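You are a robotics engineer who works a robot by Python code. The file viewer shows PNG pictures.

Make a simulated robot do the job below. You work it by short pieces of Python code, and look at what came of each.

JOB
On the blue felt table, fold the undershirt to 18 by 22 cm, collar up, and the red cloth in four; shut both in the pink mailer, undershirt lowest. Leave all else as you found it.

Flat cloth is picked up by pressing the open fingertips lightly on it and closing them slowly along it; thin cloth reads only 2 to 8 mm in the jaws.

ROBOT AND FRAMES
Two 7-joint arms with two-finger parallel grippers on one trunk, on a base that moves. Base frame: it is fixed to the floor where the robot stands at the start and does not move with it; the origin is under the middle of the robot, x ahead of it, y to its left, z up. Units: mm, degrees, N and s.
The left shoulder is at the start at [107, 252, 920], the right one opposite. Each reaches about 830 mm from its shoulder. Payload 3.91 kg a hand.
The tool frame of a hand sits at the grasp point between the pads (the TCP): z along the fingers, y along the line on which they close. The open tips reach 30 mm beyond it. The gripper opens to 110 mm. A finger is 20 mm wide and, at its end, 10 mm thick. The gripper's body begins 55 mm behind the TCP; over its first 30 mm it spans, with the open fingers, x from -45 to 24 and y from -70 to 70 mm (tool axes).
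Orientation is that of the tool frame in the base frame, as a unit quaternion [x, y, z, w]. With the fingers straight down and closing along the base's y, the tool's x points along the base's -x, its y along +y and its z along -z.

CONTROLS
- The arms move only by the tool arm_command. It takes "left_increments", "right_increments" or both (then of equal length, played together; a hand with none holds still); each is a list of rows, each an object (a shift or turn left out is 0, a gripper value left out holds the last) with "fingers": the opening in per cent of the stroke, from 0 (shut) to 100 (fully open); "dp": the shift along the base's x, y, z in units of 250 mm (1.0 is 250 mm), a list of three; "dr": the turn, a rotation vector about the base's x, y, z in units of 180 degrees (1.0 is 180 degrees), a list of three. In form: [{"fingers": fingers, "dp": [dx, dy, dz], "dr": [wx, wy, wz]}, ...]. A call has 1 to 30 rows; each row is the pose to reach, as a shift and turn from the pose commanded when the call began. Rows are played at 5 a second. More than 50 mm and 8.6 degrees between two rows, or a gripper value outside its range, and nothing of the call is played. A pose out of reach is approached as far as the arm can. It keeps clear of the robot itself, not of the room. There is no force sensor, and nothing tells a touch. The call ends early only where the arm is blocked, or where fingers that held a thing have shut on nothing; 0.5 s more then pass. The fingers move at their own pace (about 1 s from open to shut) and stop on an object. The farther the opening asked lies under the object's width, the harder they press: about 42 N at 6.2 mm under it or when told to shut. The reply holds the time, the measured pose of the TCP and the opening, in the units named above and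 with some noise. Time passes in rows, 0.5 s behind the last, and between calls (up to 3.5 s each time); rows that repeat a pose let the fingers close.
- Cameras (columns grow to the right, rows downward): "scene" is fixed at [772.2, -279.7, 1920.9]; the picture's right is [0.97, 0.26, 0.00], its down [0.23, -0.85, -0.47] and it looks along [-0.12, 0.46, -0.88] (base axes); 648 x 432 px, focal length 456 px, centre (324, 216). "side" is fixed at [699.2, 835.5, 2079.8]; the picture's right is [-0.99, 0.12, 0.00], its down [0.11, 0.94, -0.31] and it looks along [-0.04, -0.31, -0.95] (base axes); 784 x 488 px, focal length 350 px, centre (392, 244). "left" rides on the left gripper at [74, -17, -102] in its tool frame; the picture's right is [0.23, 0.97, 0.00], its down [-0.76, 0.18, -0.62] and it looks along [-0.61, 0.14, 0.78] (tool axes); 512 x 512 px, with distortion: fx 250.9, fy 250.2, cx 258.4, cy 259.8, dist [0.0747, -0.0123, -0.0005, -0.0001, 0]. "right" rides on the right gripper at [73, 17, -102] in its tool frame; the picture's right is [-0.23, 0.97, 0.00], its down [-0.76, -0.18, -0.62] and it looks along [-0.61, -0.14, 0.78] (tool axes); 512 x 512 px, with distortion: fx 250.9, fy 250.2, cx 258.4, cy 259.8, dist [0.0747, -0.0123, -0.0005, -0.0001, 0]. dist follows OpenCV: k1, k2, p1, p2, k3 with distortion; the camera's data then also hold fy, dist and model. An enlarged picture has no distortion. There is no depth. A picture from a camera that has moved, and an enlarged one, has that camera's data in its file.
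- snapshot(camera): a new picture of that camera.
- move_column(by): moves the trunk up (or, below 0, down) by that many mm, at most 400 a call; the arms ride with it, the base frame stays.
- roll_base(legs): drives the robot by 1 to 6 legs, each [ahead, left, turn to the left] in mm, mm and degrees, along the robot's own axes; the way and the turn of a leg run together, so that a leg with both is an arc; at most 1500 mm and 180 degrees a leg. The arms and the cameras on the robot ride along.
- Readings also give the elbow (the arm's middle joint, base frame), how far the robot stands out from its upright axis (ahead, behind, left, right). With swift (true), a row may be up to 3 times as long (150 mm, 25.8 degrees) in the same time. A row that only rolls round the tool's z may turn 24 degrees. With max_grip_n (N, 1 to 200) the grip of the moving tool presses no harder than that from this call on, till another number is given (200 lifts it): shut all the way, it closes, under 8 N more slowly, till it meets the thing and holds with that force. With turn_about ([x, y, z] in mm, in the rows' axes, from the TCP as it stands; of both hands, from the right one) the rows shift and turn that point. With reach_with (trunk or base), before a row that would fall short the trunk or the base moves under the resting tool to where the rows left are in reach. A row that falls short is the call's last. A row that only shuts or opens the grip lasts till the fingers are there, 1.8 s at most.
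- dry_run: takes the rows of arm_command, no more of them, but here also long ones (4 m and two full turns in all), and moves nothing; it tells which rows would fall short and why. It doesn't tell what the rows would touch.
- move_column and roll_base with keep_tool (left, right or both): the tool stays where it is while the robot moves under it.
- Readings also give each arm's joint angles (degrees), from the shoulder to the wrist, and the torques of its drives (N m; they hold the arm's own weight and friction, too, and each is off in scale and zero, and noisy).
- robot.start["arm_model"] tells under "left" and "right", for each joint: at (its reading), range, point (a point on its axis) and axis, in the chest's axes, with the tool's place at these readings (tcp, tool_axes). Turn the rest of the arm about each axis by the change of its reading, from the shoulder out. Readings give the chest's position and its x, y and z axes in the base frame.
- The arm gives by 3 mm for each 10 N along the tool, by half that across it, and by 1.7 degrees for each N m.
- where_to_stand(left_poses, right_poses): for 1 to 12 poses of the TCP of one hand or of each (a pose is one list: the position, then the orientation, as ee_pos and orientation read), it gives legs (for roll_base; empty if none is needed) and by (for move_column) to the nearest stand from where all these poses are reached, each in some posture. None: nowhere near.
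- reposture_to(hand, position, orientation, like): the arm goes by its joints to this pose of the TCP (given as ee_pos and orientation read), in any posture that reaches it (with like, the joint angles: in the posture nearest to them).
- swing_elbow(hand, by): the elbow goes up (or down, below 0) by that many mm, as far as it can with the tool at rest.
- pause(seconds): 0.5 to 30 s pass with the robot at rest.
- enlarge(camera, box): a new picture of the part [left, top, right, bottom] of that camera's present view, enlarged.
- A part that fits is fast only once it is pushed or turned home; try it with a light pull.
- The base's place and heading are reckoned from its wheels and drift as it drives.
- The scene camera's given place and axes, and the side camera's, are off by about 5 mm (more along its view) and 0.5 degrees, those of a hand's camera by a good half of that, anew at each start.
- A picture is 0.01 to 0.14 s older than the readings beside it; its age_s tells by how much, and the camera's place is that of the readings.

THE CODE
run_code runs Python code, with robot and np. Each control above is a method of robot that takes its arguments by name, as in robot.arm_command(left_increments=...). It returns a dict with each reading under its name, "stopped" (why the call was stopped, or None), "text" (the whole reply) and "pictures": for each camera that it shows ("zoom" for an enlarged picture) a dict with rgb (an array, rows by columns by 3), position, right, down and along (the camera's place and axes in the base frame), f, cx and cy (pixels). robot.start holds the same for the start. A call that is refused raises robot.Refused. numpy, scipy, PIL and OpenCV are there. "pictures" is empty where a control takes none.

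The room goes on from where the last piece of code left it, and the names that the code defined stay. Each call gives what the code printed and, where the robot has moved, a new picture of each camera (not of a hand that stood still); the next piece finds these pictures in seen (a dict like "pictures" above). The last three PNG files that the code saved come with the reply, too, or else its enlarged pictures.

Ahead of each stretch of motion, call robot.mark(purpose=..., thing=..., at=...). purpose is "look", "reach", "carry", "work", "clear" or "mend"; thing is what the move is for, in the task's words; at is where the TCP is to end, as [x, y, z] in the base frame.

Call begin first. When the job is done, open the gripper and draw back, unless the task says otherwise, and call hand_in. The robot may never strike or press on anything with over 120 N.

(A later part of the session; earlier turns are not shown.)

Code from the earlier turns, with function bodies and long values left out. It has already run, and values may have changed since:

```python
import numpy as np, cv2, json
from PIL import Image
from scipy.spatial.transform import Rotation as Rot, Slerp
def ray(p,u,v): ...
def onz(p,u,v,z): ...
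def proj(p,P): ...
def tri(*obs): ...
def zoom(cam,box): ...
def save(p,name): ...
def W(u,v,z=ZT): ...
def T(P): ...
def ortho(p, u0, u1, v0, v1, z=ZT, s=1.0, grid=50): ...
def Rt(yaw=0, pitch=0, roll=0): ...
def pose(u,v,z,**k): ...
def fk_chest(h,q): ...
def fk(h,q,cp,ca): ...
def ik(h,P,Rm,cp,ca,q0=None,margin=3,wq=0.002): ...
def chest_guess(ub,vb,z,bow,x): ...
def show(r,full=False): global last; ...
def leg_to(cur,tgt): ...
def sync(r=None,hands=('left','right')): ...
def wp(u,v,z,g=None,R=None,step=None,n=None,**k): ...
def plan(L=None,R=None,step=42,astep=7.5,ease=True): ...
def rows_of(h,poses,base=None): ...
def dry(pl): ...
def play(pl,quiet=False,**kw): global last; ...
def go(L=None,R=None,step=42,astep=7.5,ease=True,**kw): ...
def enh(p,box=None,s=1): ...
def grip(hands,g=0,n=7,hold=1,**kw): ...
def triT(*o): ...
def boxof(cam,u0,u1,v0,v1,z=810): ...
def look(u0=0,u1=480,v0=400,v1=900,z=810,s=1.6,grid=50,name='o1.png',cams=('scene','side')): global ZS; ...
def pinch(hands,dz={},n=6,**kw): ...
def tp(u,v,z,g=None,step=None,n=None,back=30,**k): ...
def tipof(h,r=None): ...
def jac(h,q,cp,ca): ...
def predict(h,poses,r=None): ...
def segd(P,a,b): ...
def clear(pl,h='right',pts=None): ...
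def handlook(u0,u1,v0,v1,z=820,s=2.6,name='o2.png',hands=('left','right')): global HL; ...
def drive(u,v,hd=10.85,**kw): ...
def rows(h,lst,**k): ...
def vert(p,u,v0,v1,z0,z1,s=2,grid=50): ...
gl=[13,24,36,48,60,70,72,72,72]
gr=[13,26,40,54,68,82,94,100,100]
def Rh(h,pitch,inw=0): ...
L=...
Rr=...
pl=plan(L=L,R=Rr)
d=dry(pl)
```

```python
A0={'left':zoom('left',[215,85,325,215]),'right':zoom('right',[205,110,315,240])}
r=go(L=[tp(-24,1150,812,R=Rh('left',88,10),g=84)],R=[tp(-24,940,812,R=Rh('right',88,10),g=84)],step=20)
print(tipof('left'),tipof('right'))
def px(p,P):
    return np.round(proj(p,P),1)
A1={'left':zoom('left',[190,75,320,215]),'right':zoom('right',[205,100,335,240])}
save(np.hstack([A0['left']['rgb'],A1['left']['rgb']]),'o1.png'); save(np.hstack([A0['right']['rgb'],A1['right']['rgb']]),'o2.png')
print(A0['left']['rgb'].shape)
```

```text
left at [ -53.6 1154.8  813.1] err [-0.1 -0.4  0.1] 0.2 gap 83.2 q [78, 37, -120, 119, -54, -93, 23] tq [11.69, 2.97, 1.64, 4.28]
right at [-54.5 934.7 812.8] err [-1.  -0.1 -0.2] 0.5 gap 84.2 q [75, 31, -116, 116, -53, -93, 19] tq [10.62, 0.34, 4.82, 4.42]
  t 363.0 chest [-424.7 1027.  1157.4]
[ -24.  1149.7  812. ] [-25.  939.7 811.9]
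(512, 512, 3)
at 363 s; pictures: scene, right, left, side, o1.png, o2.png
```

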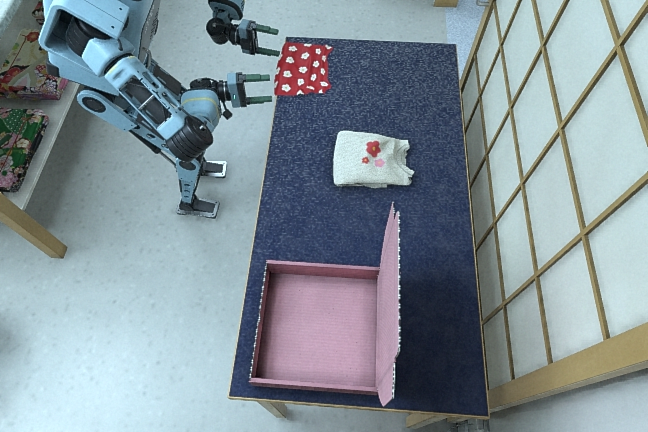

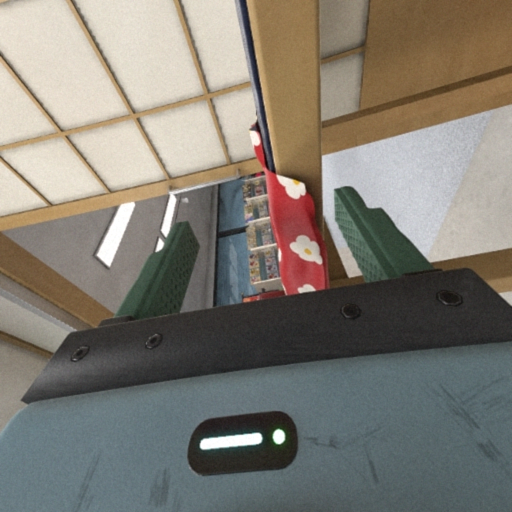

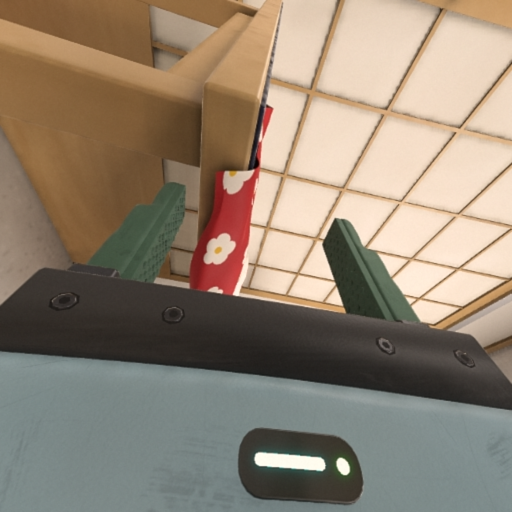

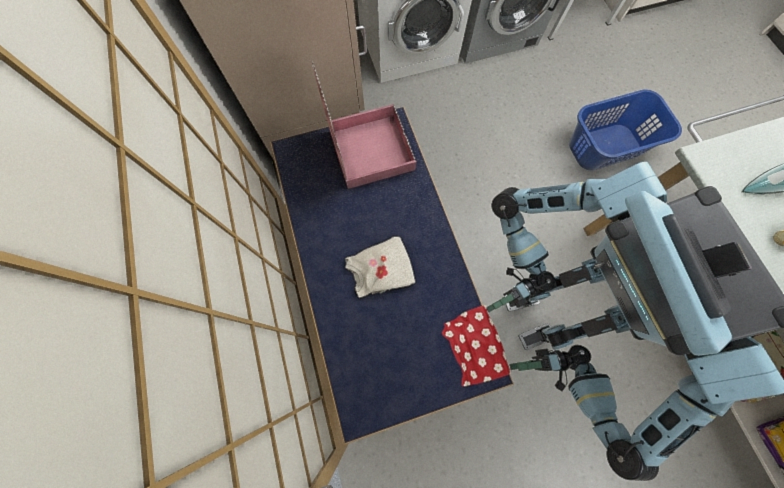

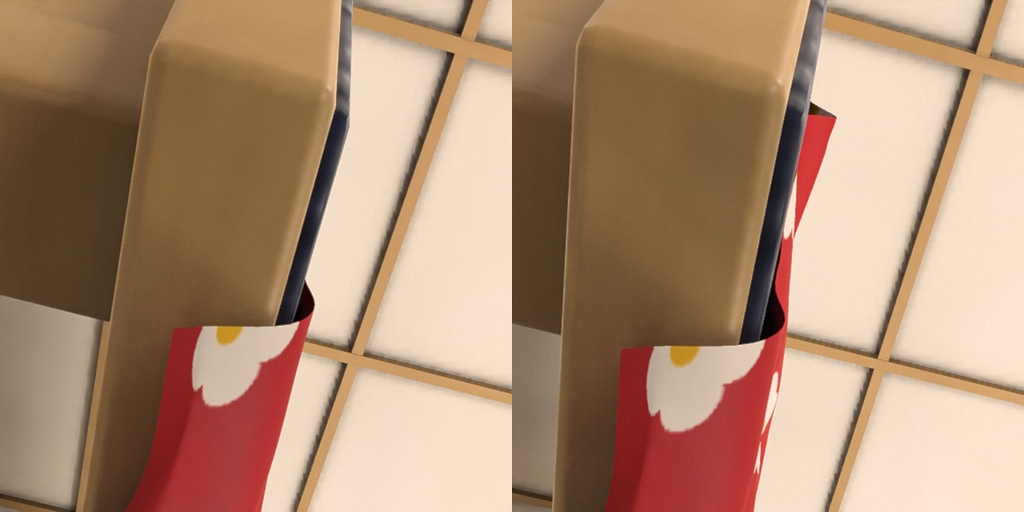

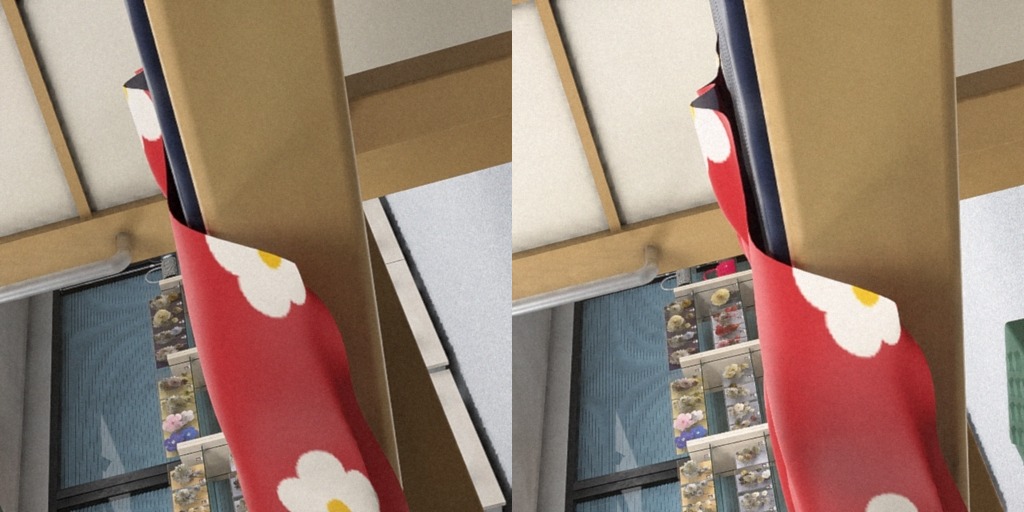

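```python
Lf=[('table top corner',(327,91),(776,83)),('table bottom corner',(156,52),(584,45)),('cloth end',(173,328),(621,349)),('flower c',(229,331),(684,352)),('petal',(215,406),(675,432))]
for n,a,b in Lf: print('L',n,triT((A0['left'],*a),(A1['left'],b[0]-512,b[1])))
Rf=[('cloth end',(296,262),(897,302)),('flower c',(269,257),(866,294)),('petal',(277,318),(867,357)),('petal2',(303,305),(897,344))]
for n,a,b in Rf: print('R',n,triT((A0['right'],*a),(A1['right'],b[0]-512,b[1])))
# table edge lines: intersect planes through the edge from the two views
def lineTri(p0,a0,b0,p1,a1,b1,v):
    M=[];c=[]
    for p,a,b in((p0,a0,b0),(p1,a1,b1)):
        o,d1=ray(p,*a);_,d2=ray(p,*b);n=np.cross(d1,d2);M.append(n);c.append(n@o)
    ev=W(0,1,0)-W(0,0,0);M.append(ev);c.append(ev@W(0,v,0))
    return T(np.linalg.solve(np.array(M),np.array(c)))
print('R lower edge',lineTri(A0['right'],(333,5),(395,450),A1['right'],(953-512,5),(968-512,480),920))
print('R felt/wood',lineTri(A0['right'],(143,5),(204,225),A1['right'],(745-512,5),(789-512,255),900))
print('L lower edge',lineTri(A0['left'],(148,70),(80,505),A1['left'],(577-512,60),(554-512,505),1170))
print('L felt/wood',lineTri(A0['left'],(331,120),(279,318),A1['left'],(781-512,120),(741-512,338),1185))
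```

```text
L table top corner (array([  -2.5, 1202. ,  797.2]), [0.0, 0.0])
L table bottom corner (array([  -1.3, 1200.2,  771.9]), [0.4, 0.4])
L cloth end (array([ -16.4, 1167.3,  782.7]), [0.2, 0.2])
L flower c (array([ -13.6, 1167.7,  791.6]), [0.3, 0.3])
L petal (array([ -15.6, 1155.1,  792.3]), [0.2, 0.2])
R cloth end (array([-24.1, 922. , 782.6]), [0.5, 0.5])
R flower c (array([-20.2, 922.2, 786.5]), [0.4, 0.4])
R petal (array([-19. , 934.2, 787.4]), [0.3, 0.3])
R petal2 (array([-20. , 932.3, 782.7]), [0.3, 0.3])
R lower edge [ -3.9 920.  769. ]
R felt/wood [ -2.7 900.  796.2]
L lower edge [   0. 1170.  771.]
L felt/wood [  -3.9 1185.   799.1]
at 363 s; pictures: none, as the robot has not moved
```

```python
seq=[(-15,812,84),(-9,812,82),(-8,812,74),(-8,811,60),(-8,809,45),(-8,807,30),(-8,805,16),(-8,804.5,5),(-8,804,0),(-8,804,0)]
pl={'left':rows('left',[(u,1151,z,g) for u,z,g in seq],R=Rh('left',88,10)),'right':rows('right',[(u,939,z-1,g) for u,z,g in seq],R=Rh('right',88,10))}
r=play(pl)
print(tipof('left'),tipof('right'))
a=zoom('left',[180,120,340,280]); b=zoom('right',[180,120,340,280])
save(np.hstack([a['rgb'],b['rgb']]),'o2.png')
look(-100,220,840,1240,z=805,s=2)
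```

```text
left at [ -38.6 1155.8  804.9] err [-1.1 -0.4 -0.1] 0.3 gap 1.7 q [78, 37, -119, 116, -54, -91, 25] tq [11.77, 2.67, 1.87, 4.08]
right at [-39.3 933.4 804.3] err [-1.8 -0.4  0.3] 0.3 gap 1.7 q [75, 31, -116, 113, -52, -90, 21] tq [11.41, 0.08, 5.28, 3.15]
  t 365.8 chest [-424.9 1027.  1157.4]
[  -9.1 1150.7  804. ] [ -9.8 938.7 803.4]
at 366 s; pictures: scene, right, left, side, o2.png, o1.png
```

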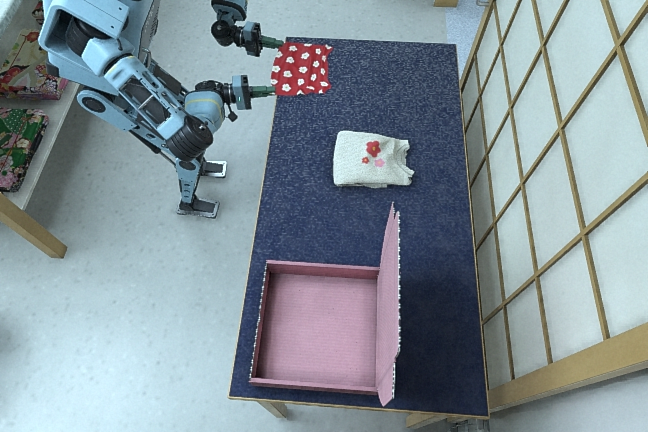

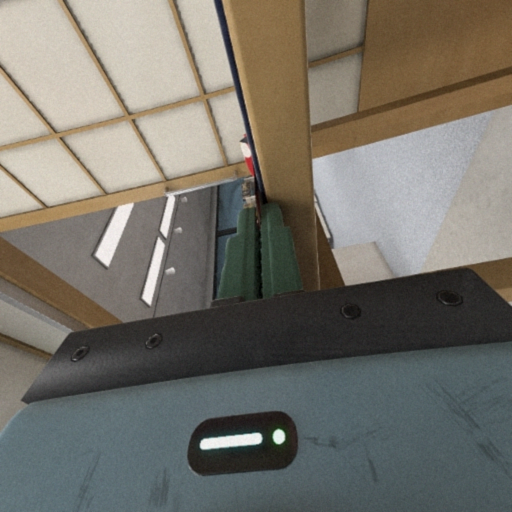

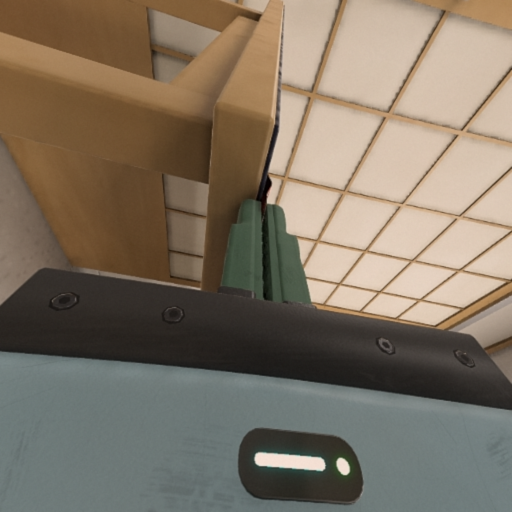

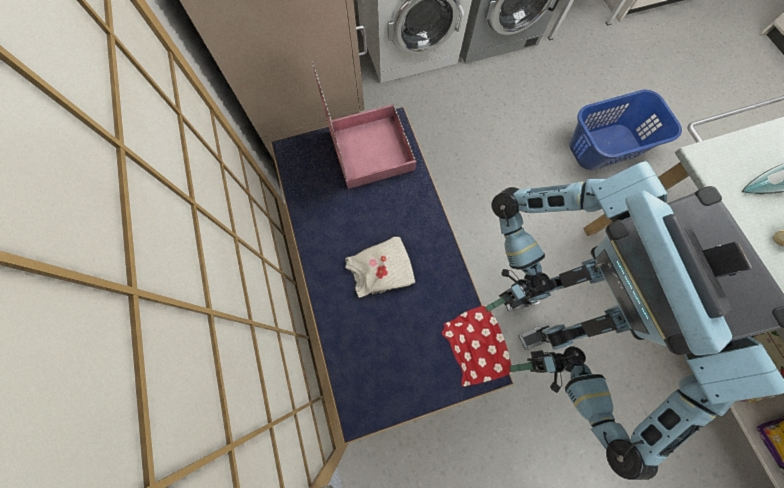

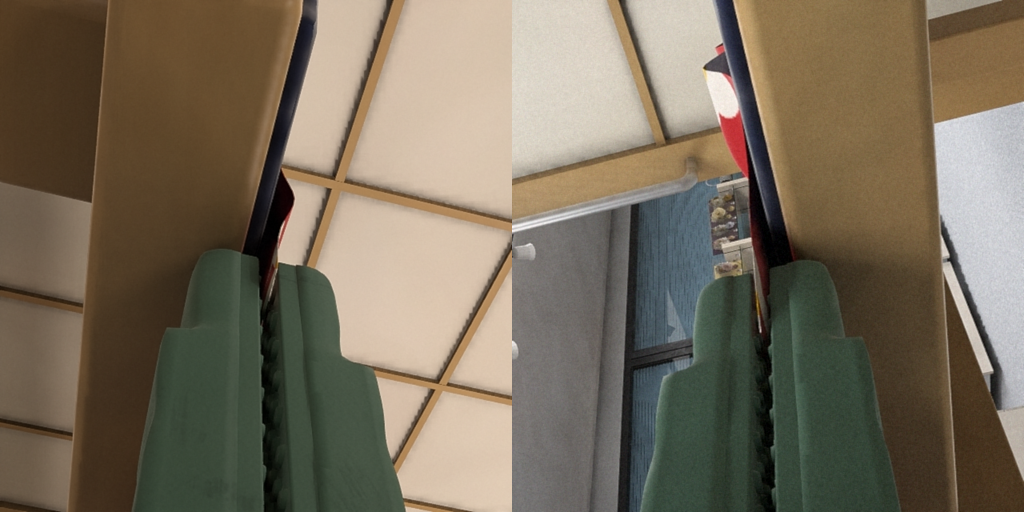

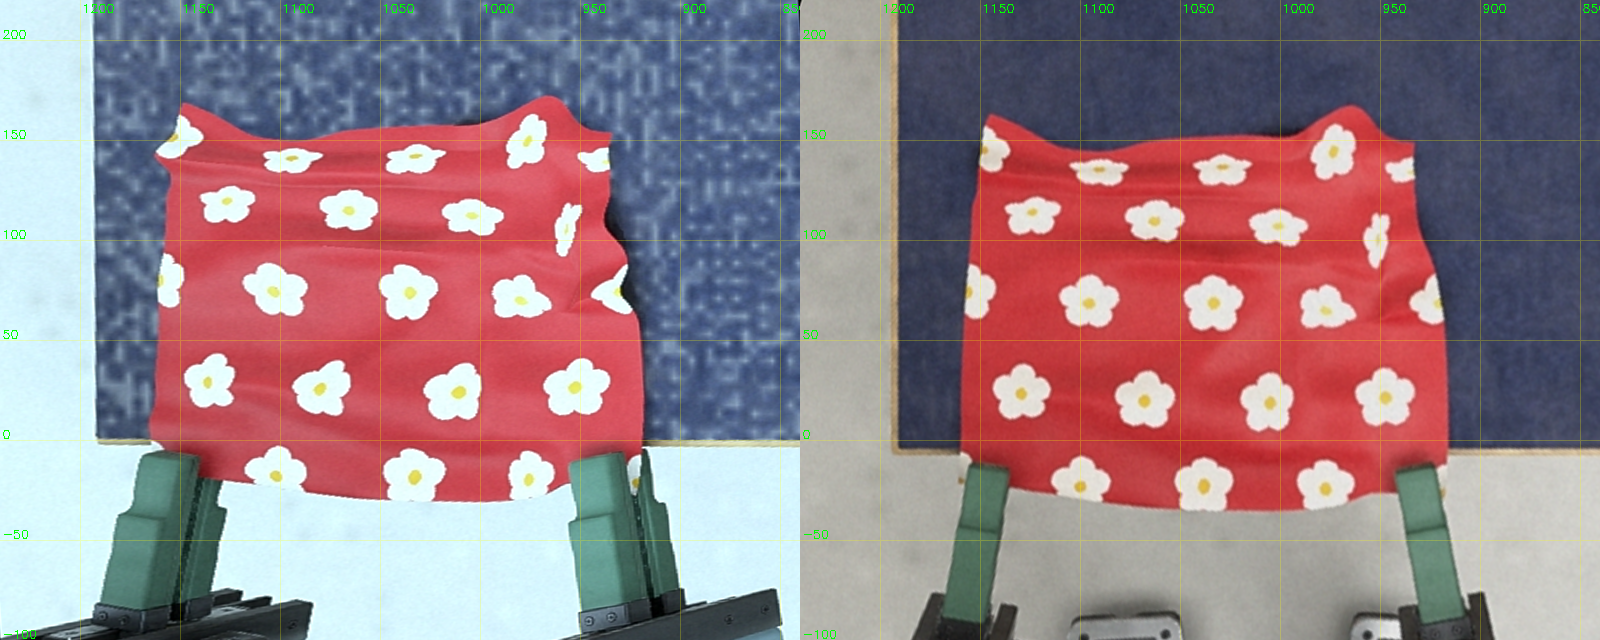

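```python
robot.mark(purpose='work',thing='red cloth, first fold',at=W(15,1151,1055).tolist())
L=[tp(-6,1150,830,R=Rh('left',86,10),step=20),tp(25,1150,940,R=Rh('left',70,6)),tp(40,1150,1040,R=Rh('left',55,2))]
Rr=[tp(-6,939,829,R=Rh('right',86,10),step=20),tp(25,939,939,R=Rh('right',70,6)),tp(40,939,1039,R=Rh('right',55,2))]
pl=plan(L=L,R=Rr,step=35); d=dry(pl)
for h in pl: print(h,[x.round().tolist() for x in predict(h,pl[h])[-1]])
if 'every row' in d['text']:
    r=play(pl)
    a=zoom('scene',[240,0,360,110]); b=zoom('side',[430,290,560,400])
    save(np.hstack([a['rgb'],b['rgb'][:432]]),'o1.png')
```

```text
dry 9 rows: every row is in reach
left [[111.0, 39.0, -81.0, 137.0, 36.0, -99.0, -2.0], [-125.0, 1462.0, 1130.0], [-140.0, 1156.0, 1166.0], [15.0, 1151.0, 1057.0]]
right [[103.0, 29.0, -75.0, 133.0, 31.0, -105.0, -7.0], [-112.0, 634.0, 1091.0], [-140.0, 933.0, 1165.0], [15.0, 938.0, 1056.0]]
left at [  14.4 1149.9 1058.1] err [-1.  -1.   0.9] 0.3 gap 1.7 q [111, 39, -81, 137, 36, -100, -2] tq [15.44, 1.69, 3.96, -0.47]
right at [  14.5  938.2 1056.7] err [-0.9  0.1  0.5] 0.2 gap 1.7 q [104, 29, -75, 133, 31, -106, -6] tq [14.95, -1.0, 7.5, -0.64]
  t 368.1 chest [-424.6 1026.8 1157.2]
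at 368 s; pictures: scene, right, left, side, o1.png
```

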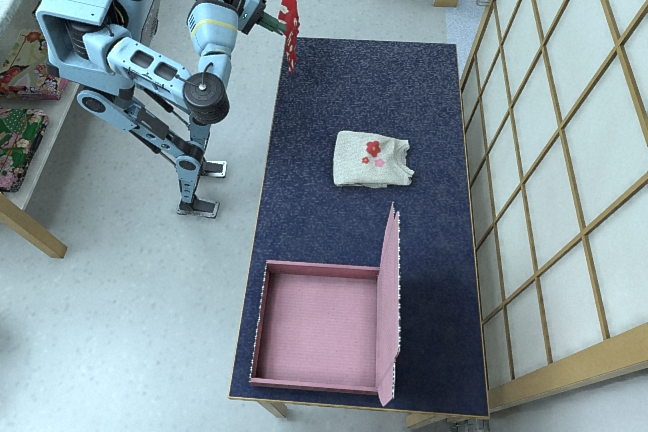

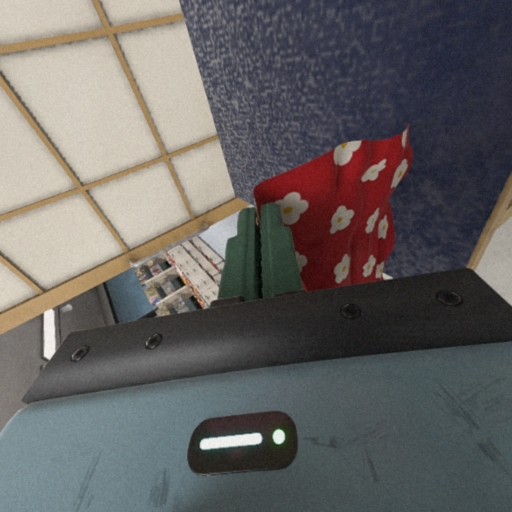

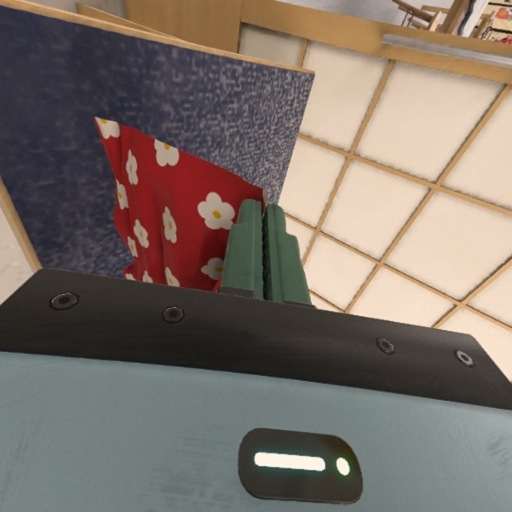

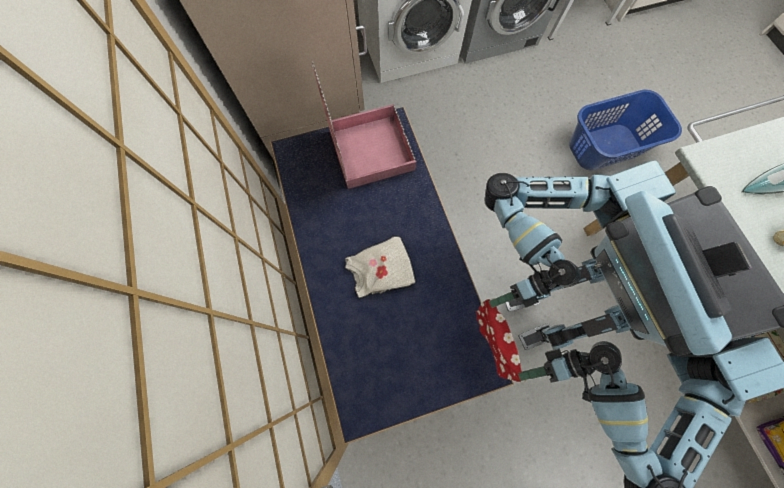

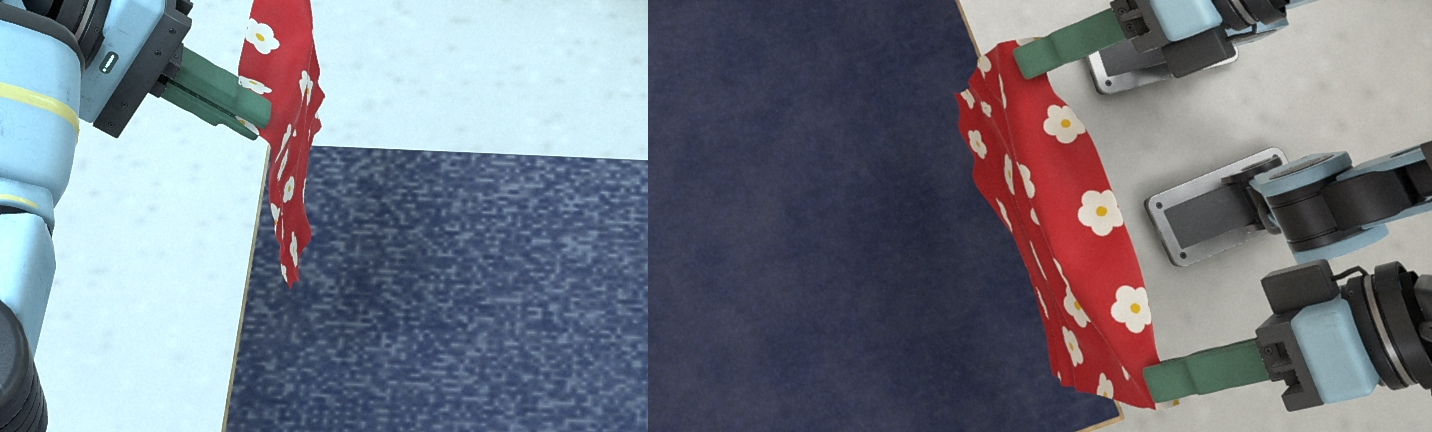

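```python
import cv2
def vortho(p,u,v0,v1,z0,z1,s=2.4,grid=20):
    vs=np.arange(v1,v0,-1/s); zs=np.arange(z1,z0,-1/s); V,Z=np.meshgrid(vs,zs)
    o=W(u,0,0); ev=W(u,1,0)-o
    P=o+V.reshape(-1,1)*ev+Z.reshape(-1,1)*np.array([0,0,1.])
    q=proj(p,P).astype(np.float32); bad=((P-p['position'])@np.array(p['along']))<5; q[bad]=-99
    im=cv2.remap(np.ascontiguousarray(p['rgb']),q[:,0].reshape(V.shape),q[:,1].reshape(V.shape),cv2.INTER_CUBIC)
    for v in range(int(np.ceil(v0/grid)*grid),int(v1),grid):
        x=int((v1-v)*s); im[:,x:x+1]=(im[:,x:x+1]*0.6+np.array([100,100,0])).astype(np.uint8); 
        if v%(2*grid)==0: cv2.putText(im,str(v),(x+2,12),0,0.4,(0,255,0),1)
    for z in range(int(np.ceil(z0/grid)*grid),int(z1),grid):
        y=int((z1-z)*s); im[y:y+1]=(im[y:y+1]*0.6+np.array([100,100,0])).astype(np.uint8); cv2.putText(im,str(z),(2,y-2),0,0.4,(0,255,0),1)
    return im
a=zoom('left',[80,100,290,310]); b=zoom('right',[230,100,440,310])
save(np.hstack([vortho(a,52,890,1200,800,1060),vortho(b,52,890,1200,800,1060)]),'o2.png')
save(np.hstack([a['rgb'],b['rgb']]),'o1.png')
```

```text
at 368 s; pictures: o2.png, o1.png
```

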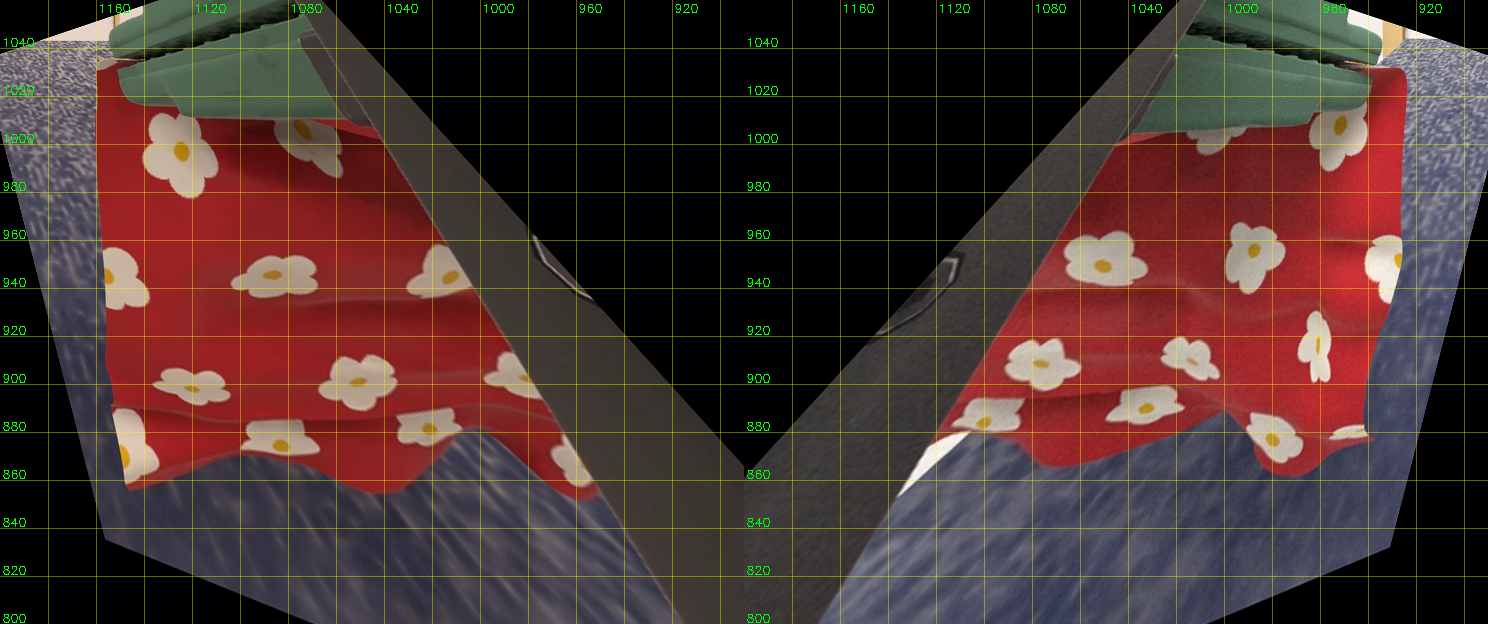

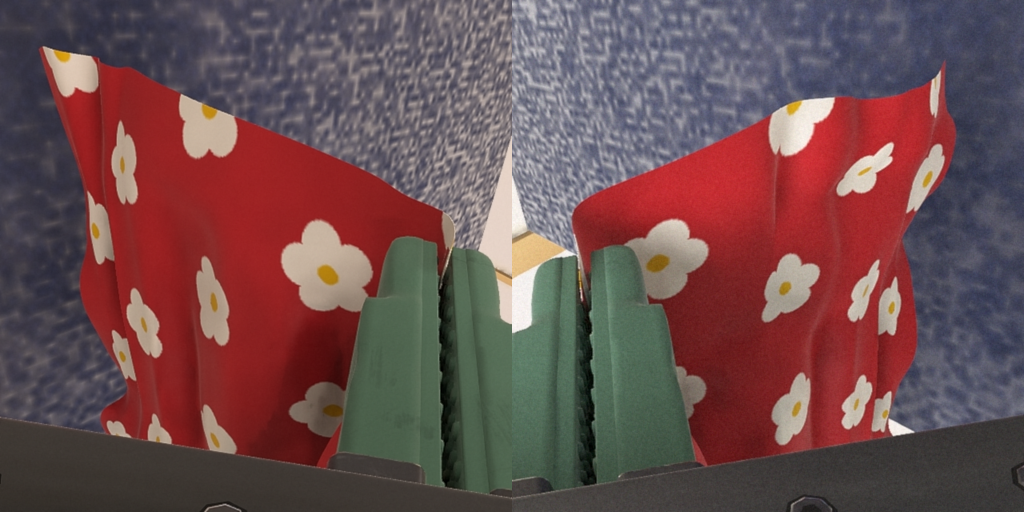

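```python
def both(lst,dv=211,**k):
    L=[tp(u,v,z,R=Rh('left',p,2),step=s) for u,v,z,p,s in lst]; Rr=[tp(u,v-dv,z-1,R=Rh('right',p,2),step=s) for u,v,z,p,s in lst]
    return L,Rr
L,Rr=both([(18,1206,998,55,30),(36,1208,972,55,22),(90,1208,925,55,22),(130,1208,893,55,22)])
pl=plan(L=L,R=Rr); d=dry(pl)
if 'every row' in d['text']:
    r=play(pl)
    look(-40,260,900,1300,z=805,s=2)
    handlook(-40,260,900,1300,z=805,s=2)
```

```text
dry 11 rows: left hand would fall short: row 3 (row 3: joint 4 at its end (1 is at the shoulder); short by 10.0 mm and 0.0 degrees; another posture of the arm reaches the last pose; with reach_with the robot looks for a place from which the rows are in reach)
at 368 s; pictures: scene, side
```

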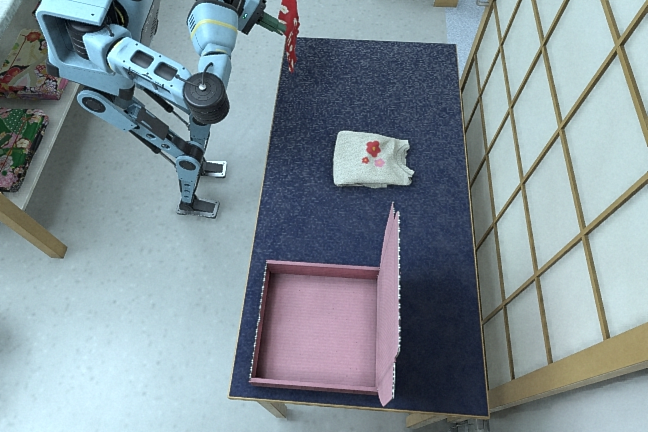

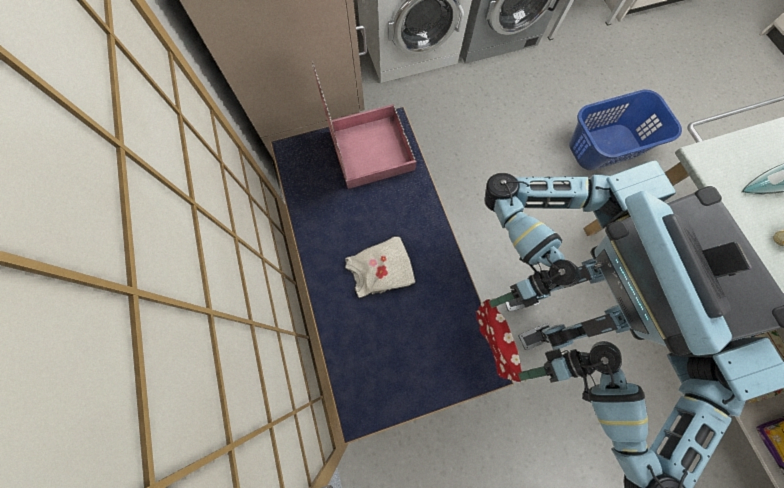

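```python
L,Rr=both([(52,1206,998,52,30),(68,1208,972,52,22),(122,1208,925,52,22),(160,1208,893,52,22)])
pl=plan(L=L,R=Rr); d=dry(pl)
if 'every row' in d['text']:
    r=play(pl)
    look(-40,260,900,1300,z=805,s=2)
    handlook(-40,260,900,1300,z=805,s=2)
```

```text
dry 11 rows: every row is in reach
left at [ 135.6 1208.5  911.6] err [-0.8 -0.3  0.1] 0.2 gap 1.7 q [97, 44, -88, 111, 22, -68, -10] tq [17.22, 3.43, 5.28, 2.01]
right at [135.6 996.2 910.1] err [-0.8  0.  -0.4] 0.3 gap 1.7 q [95, 18, -86, 98, 19, -80, -9] tq [17.53, -2.04, 8.46, 1.52]
  t 370.8 chest [-424.6 1027.  1158.1]
at 371 s; pictures: scene, right, left, side, o1.png, o2.png
```

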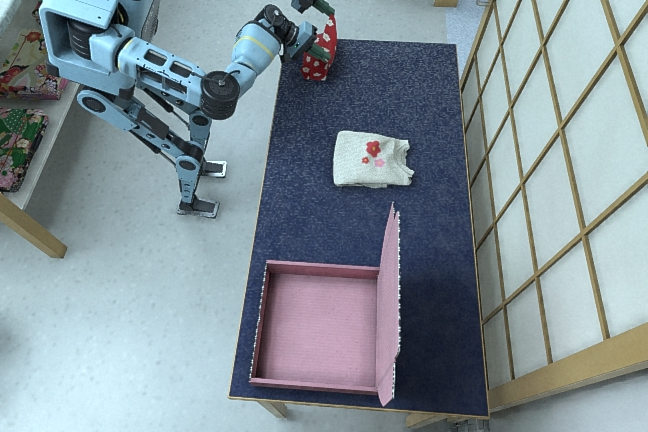

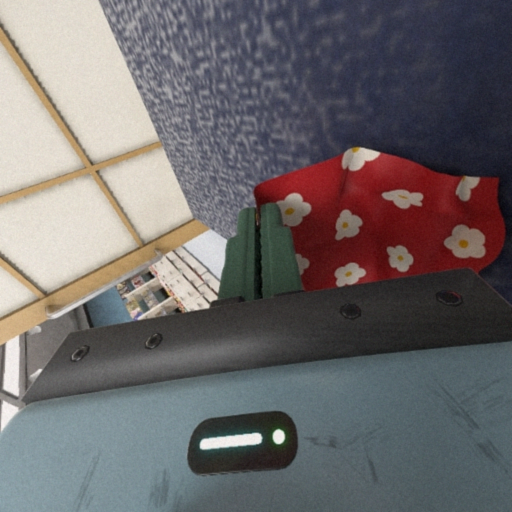

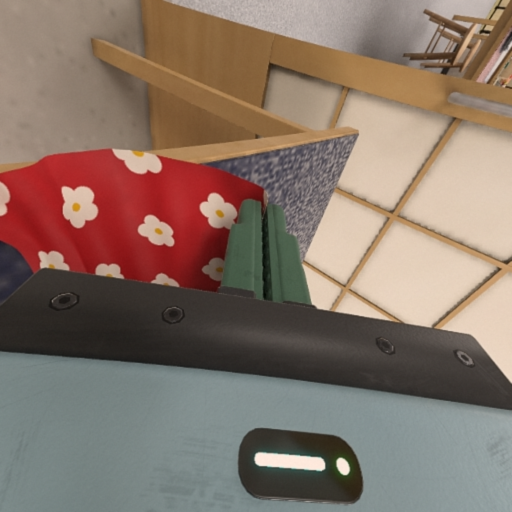

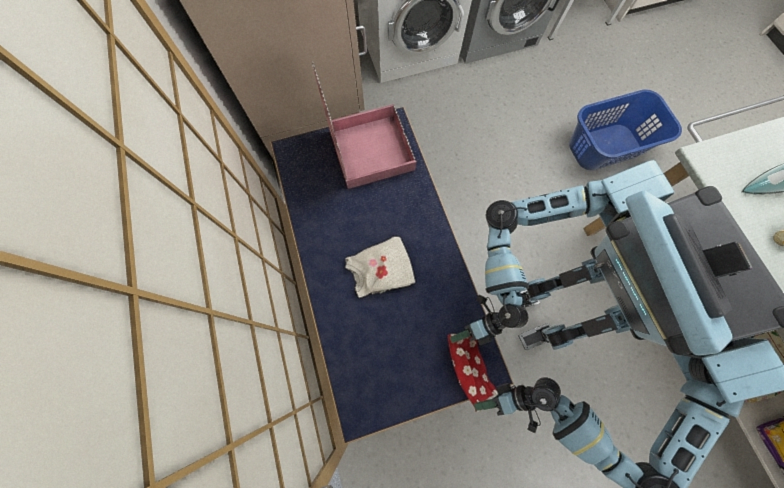

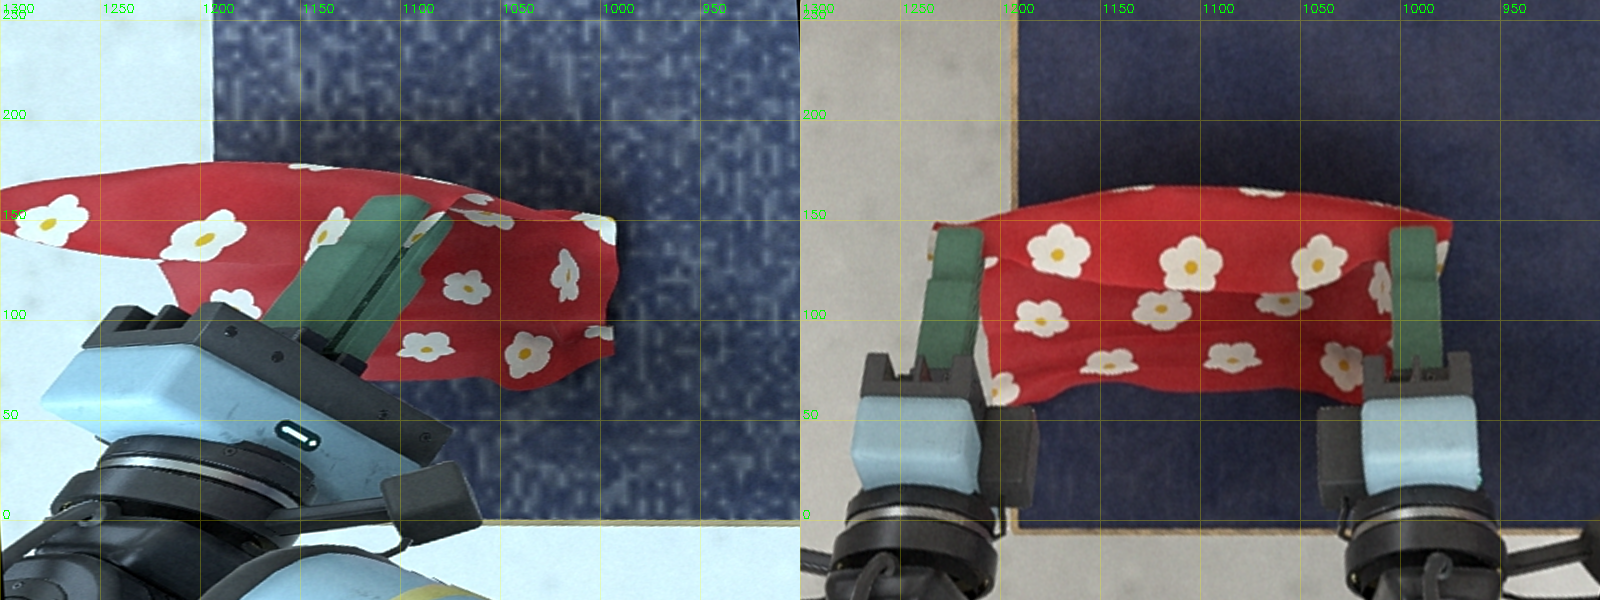

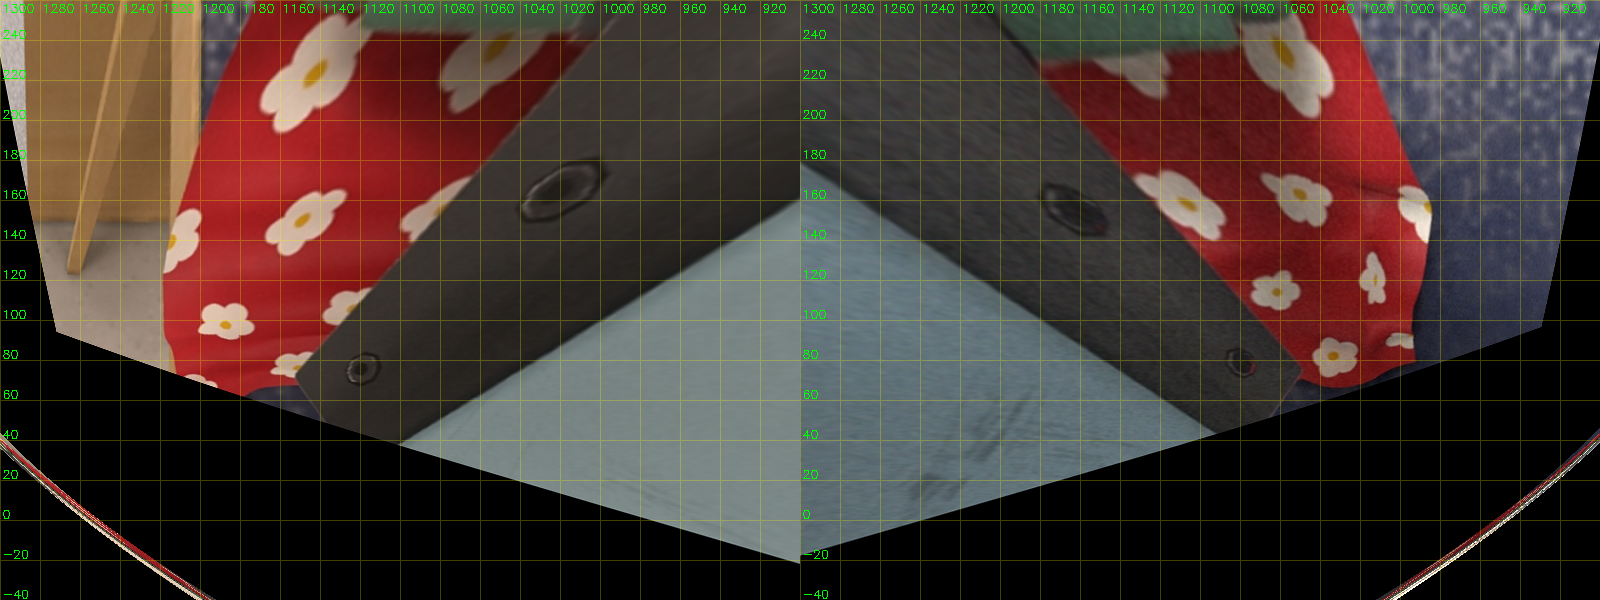

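```python
L,Rr=both([(176,1224,894,54,16),(150,1222,884,56,22),(122,1221,866,58,22),(103,1221,844,60,20),(94,1221,822,60,14)])
pl=plan(L=L,R=Rr); d=dry(pl)
if 'every row' in d['text']:
    r=play(pl)
    look(-20,240,920,1280,z=808,s=2.2)
    a=zoom('left',[130,110,350,330]); b=zoom('right',[170,110,390,330])
    save(np.hstack([a['rgb'],b['rgb']]),'o2.png')
```

```text
dry 9 rows: every row is in reach
left at [  66.9 1221.2  837.5] err [-1.1 -0.7  0.5] 0.2 gap 1.7 q [83, 49, -93, 119, -6, -69, 4] tq [14.7, 3.88, 4.36, 2.48]
right at [  66.8 1009.1  835.9] err [-1.2  0.  -0.1] 0.2 gap 1.7 q [85, 18, -96, 104, -2, -84, 4] tq [15.44, -2.82, 7.56, 2.51]
  t 372.9 chest [-424.6 1027.1 1157.5]
at 373 s; pictures: scene, right, left, side, o1.png, o2.png
```

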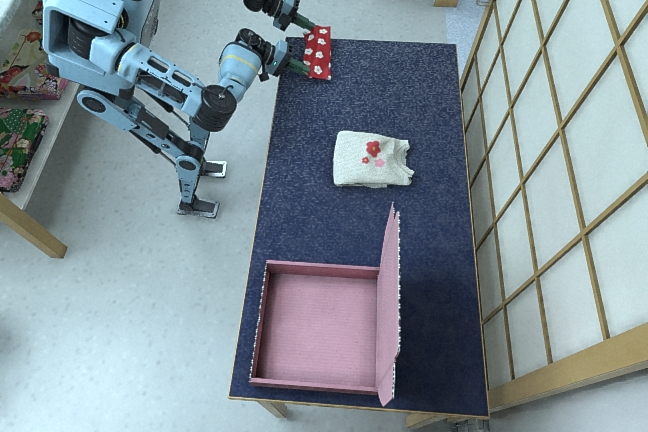

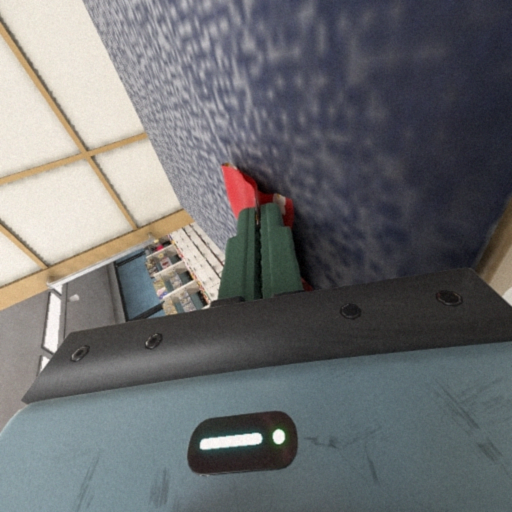

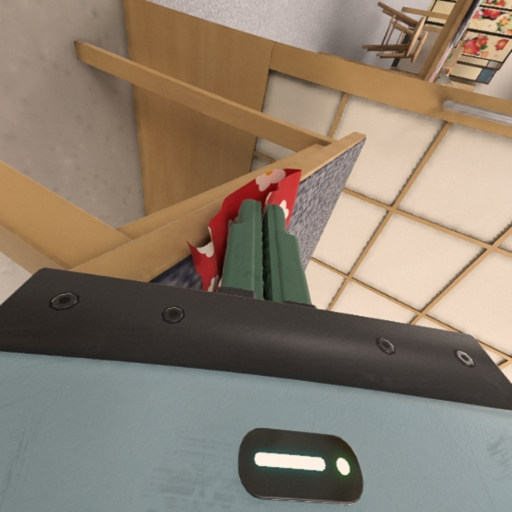

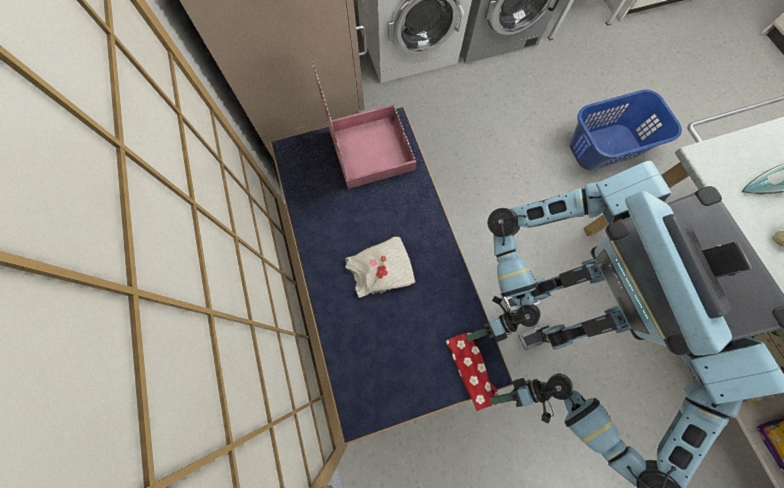

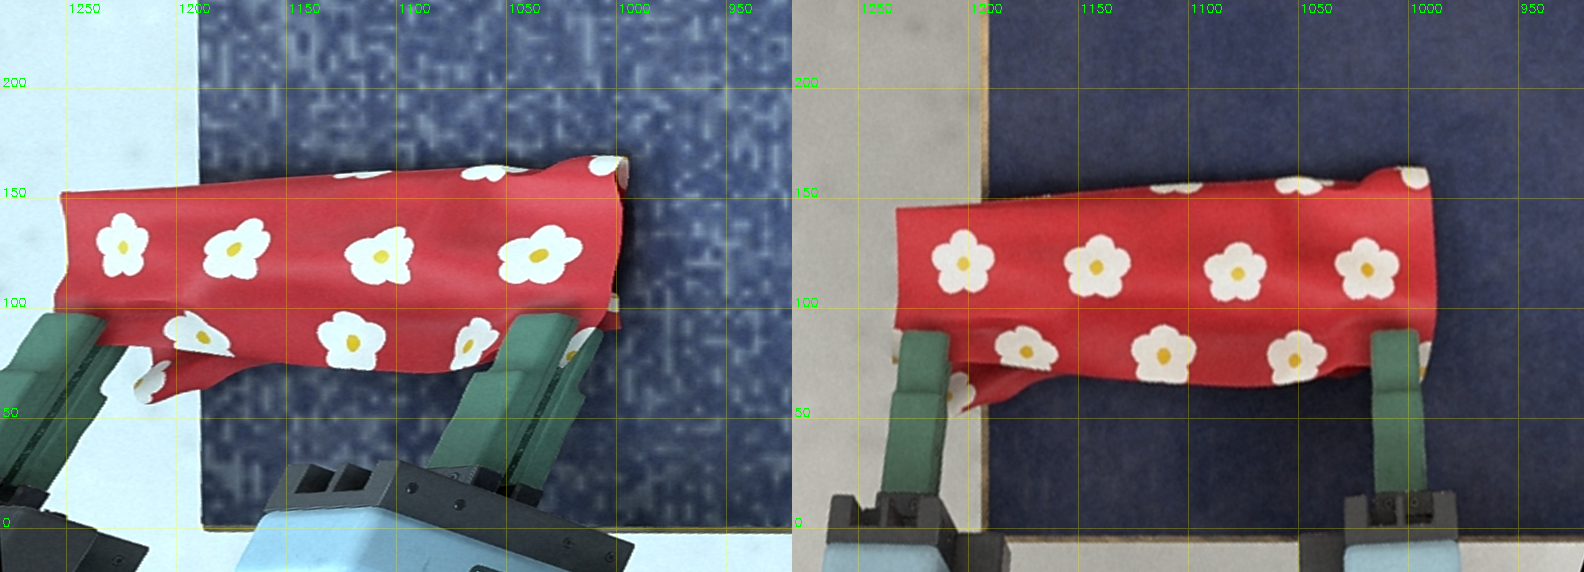

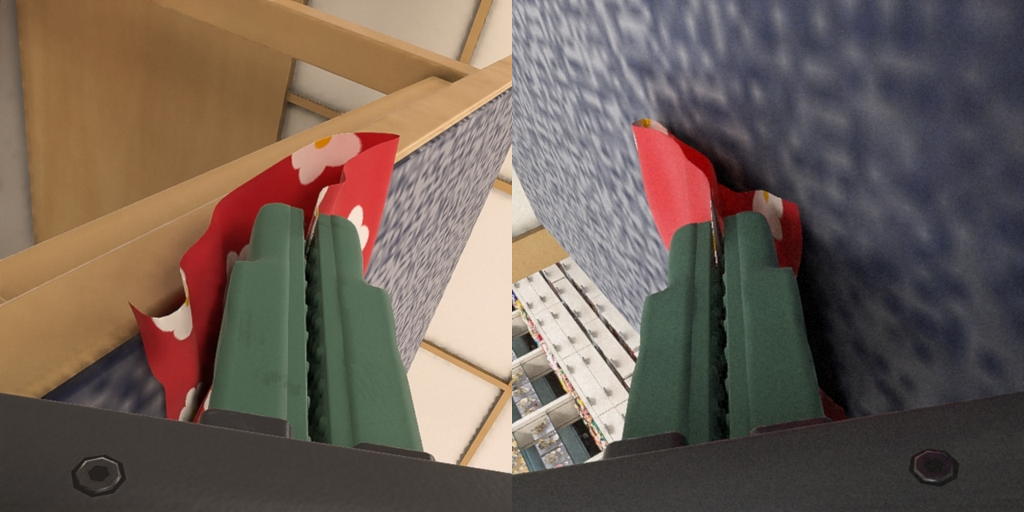

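```python
L=[tp(56,1219,820,R=Rh('left',62,2),step=14)]; Rr=[tp(70,1008,819,R=Rh('right',62,2),step=14)]
r=go(L,Rr)
look(-20,240,920,1280,z=808,s=2.2)
a=zoom('left',[130,110,350,330]); b=zoom('right',[170,110,390,330])
save(np.hstack([a['rgb'],b['rgb']]),'o2.png')
```

```text
left at [  29.3 1219.5  834.5] err [-0.2 -0.4  0.4] 0.1 gap 1.7 q [80, 50, -96, 124, -12, -74, 6] tq [13.0, 4.6, 3.77, 3.43]
right at [  43.2 1006.9  832.9] err [-0.3 -0.2 -0.2] 0.3 gap 1.7 q [83, 18, -97, 107, -7, -87, 6] tq [14.22, -2.32, 7.26, 3.06]
  t 374.3 chest [-424.7 1027.1 1158.3]
at 374 s; pictures: scene, right, left, side, o1.png, o2.png
```

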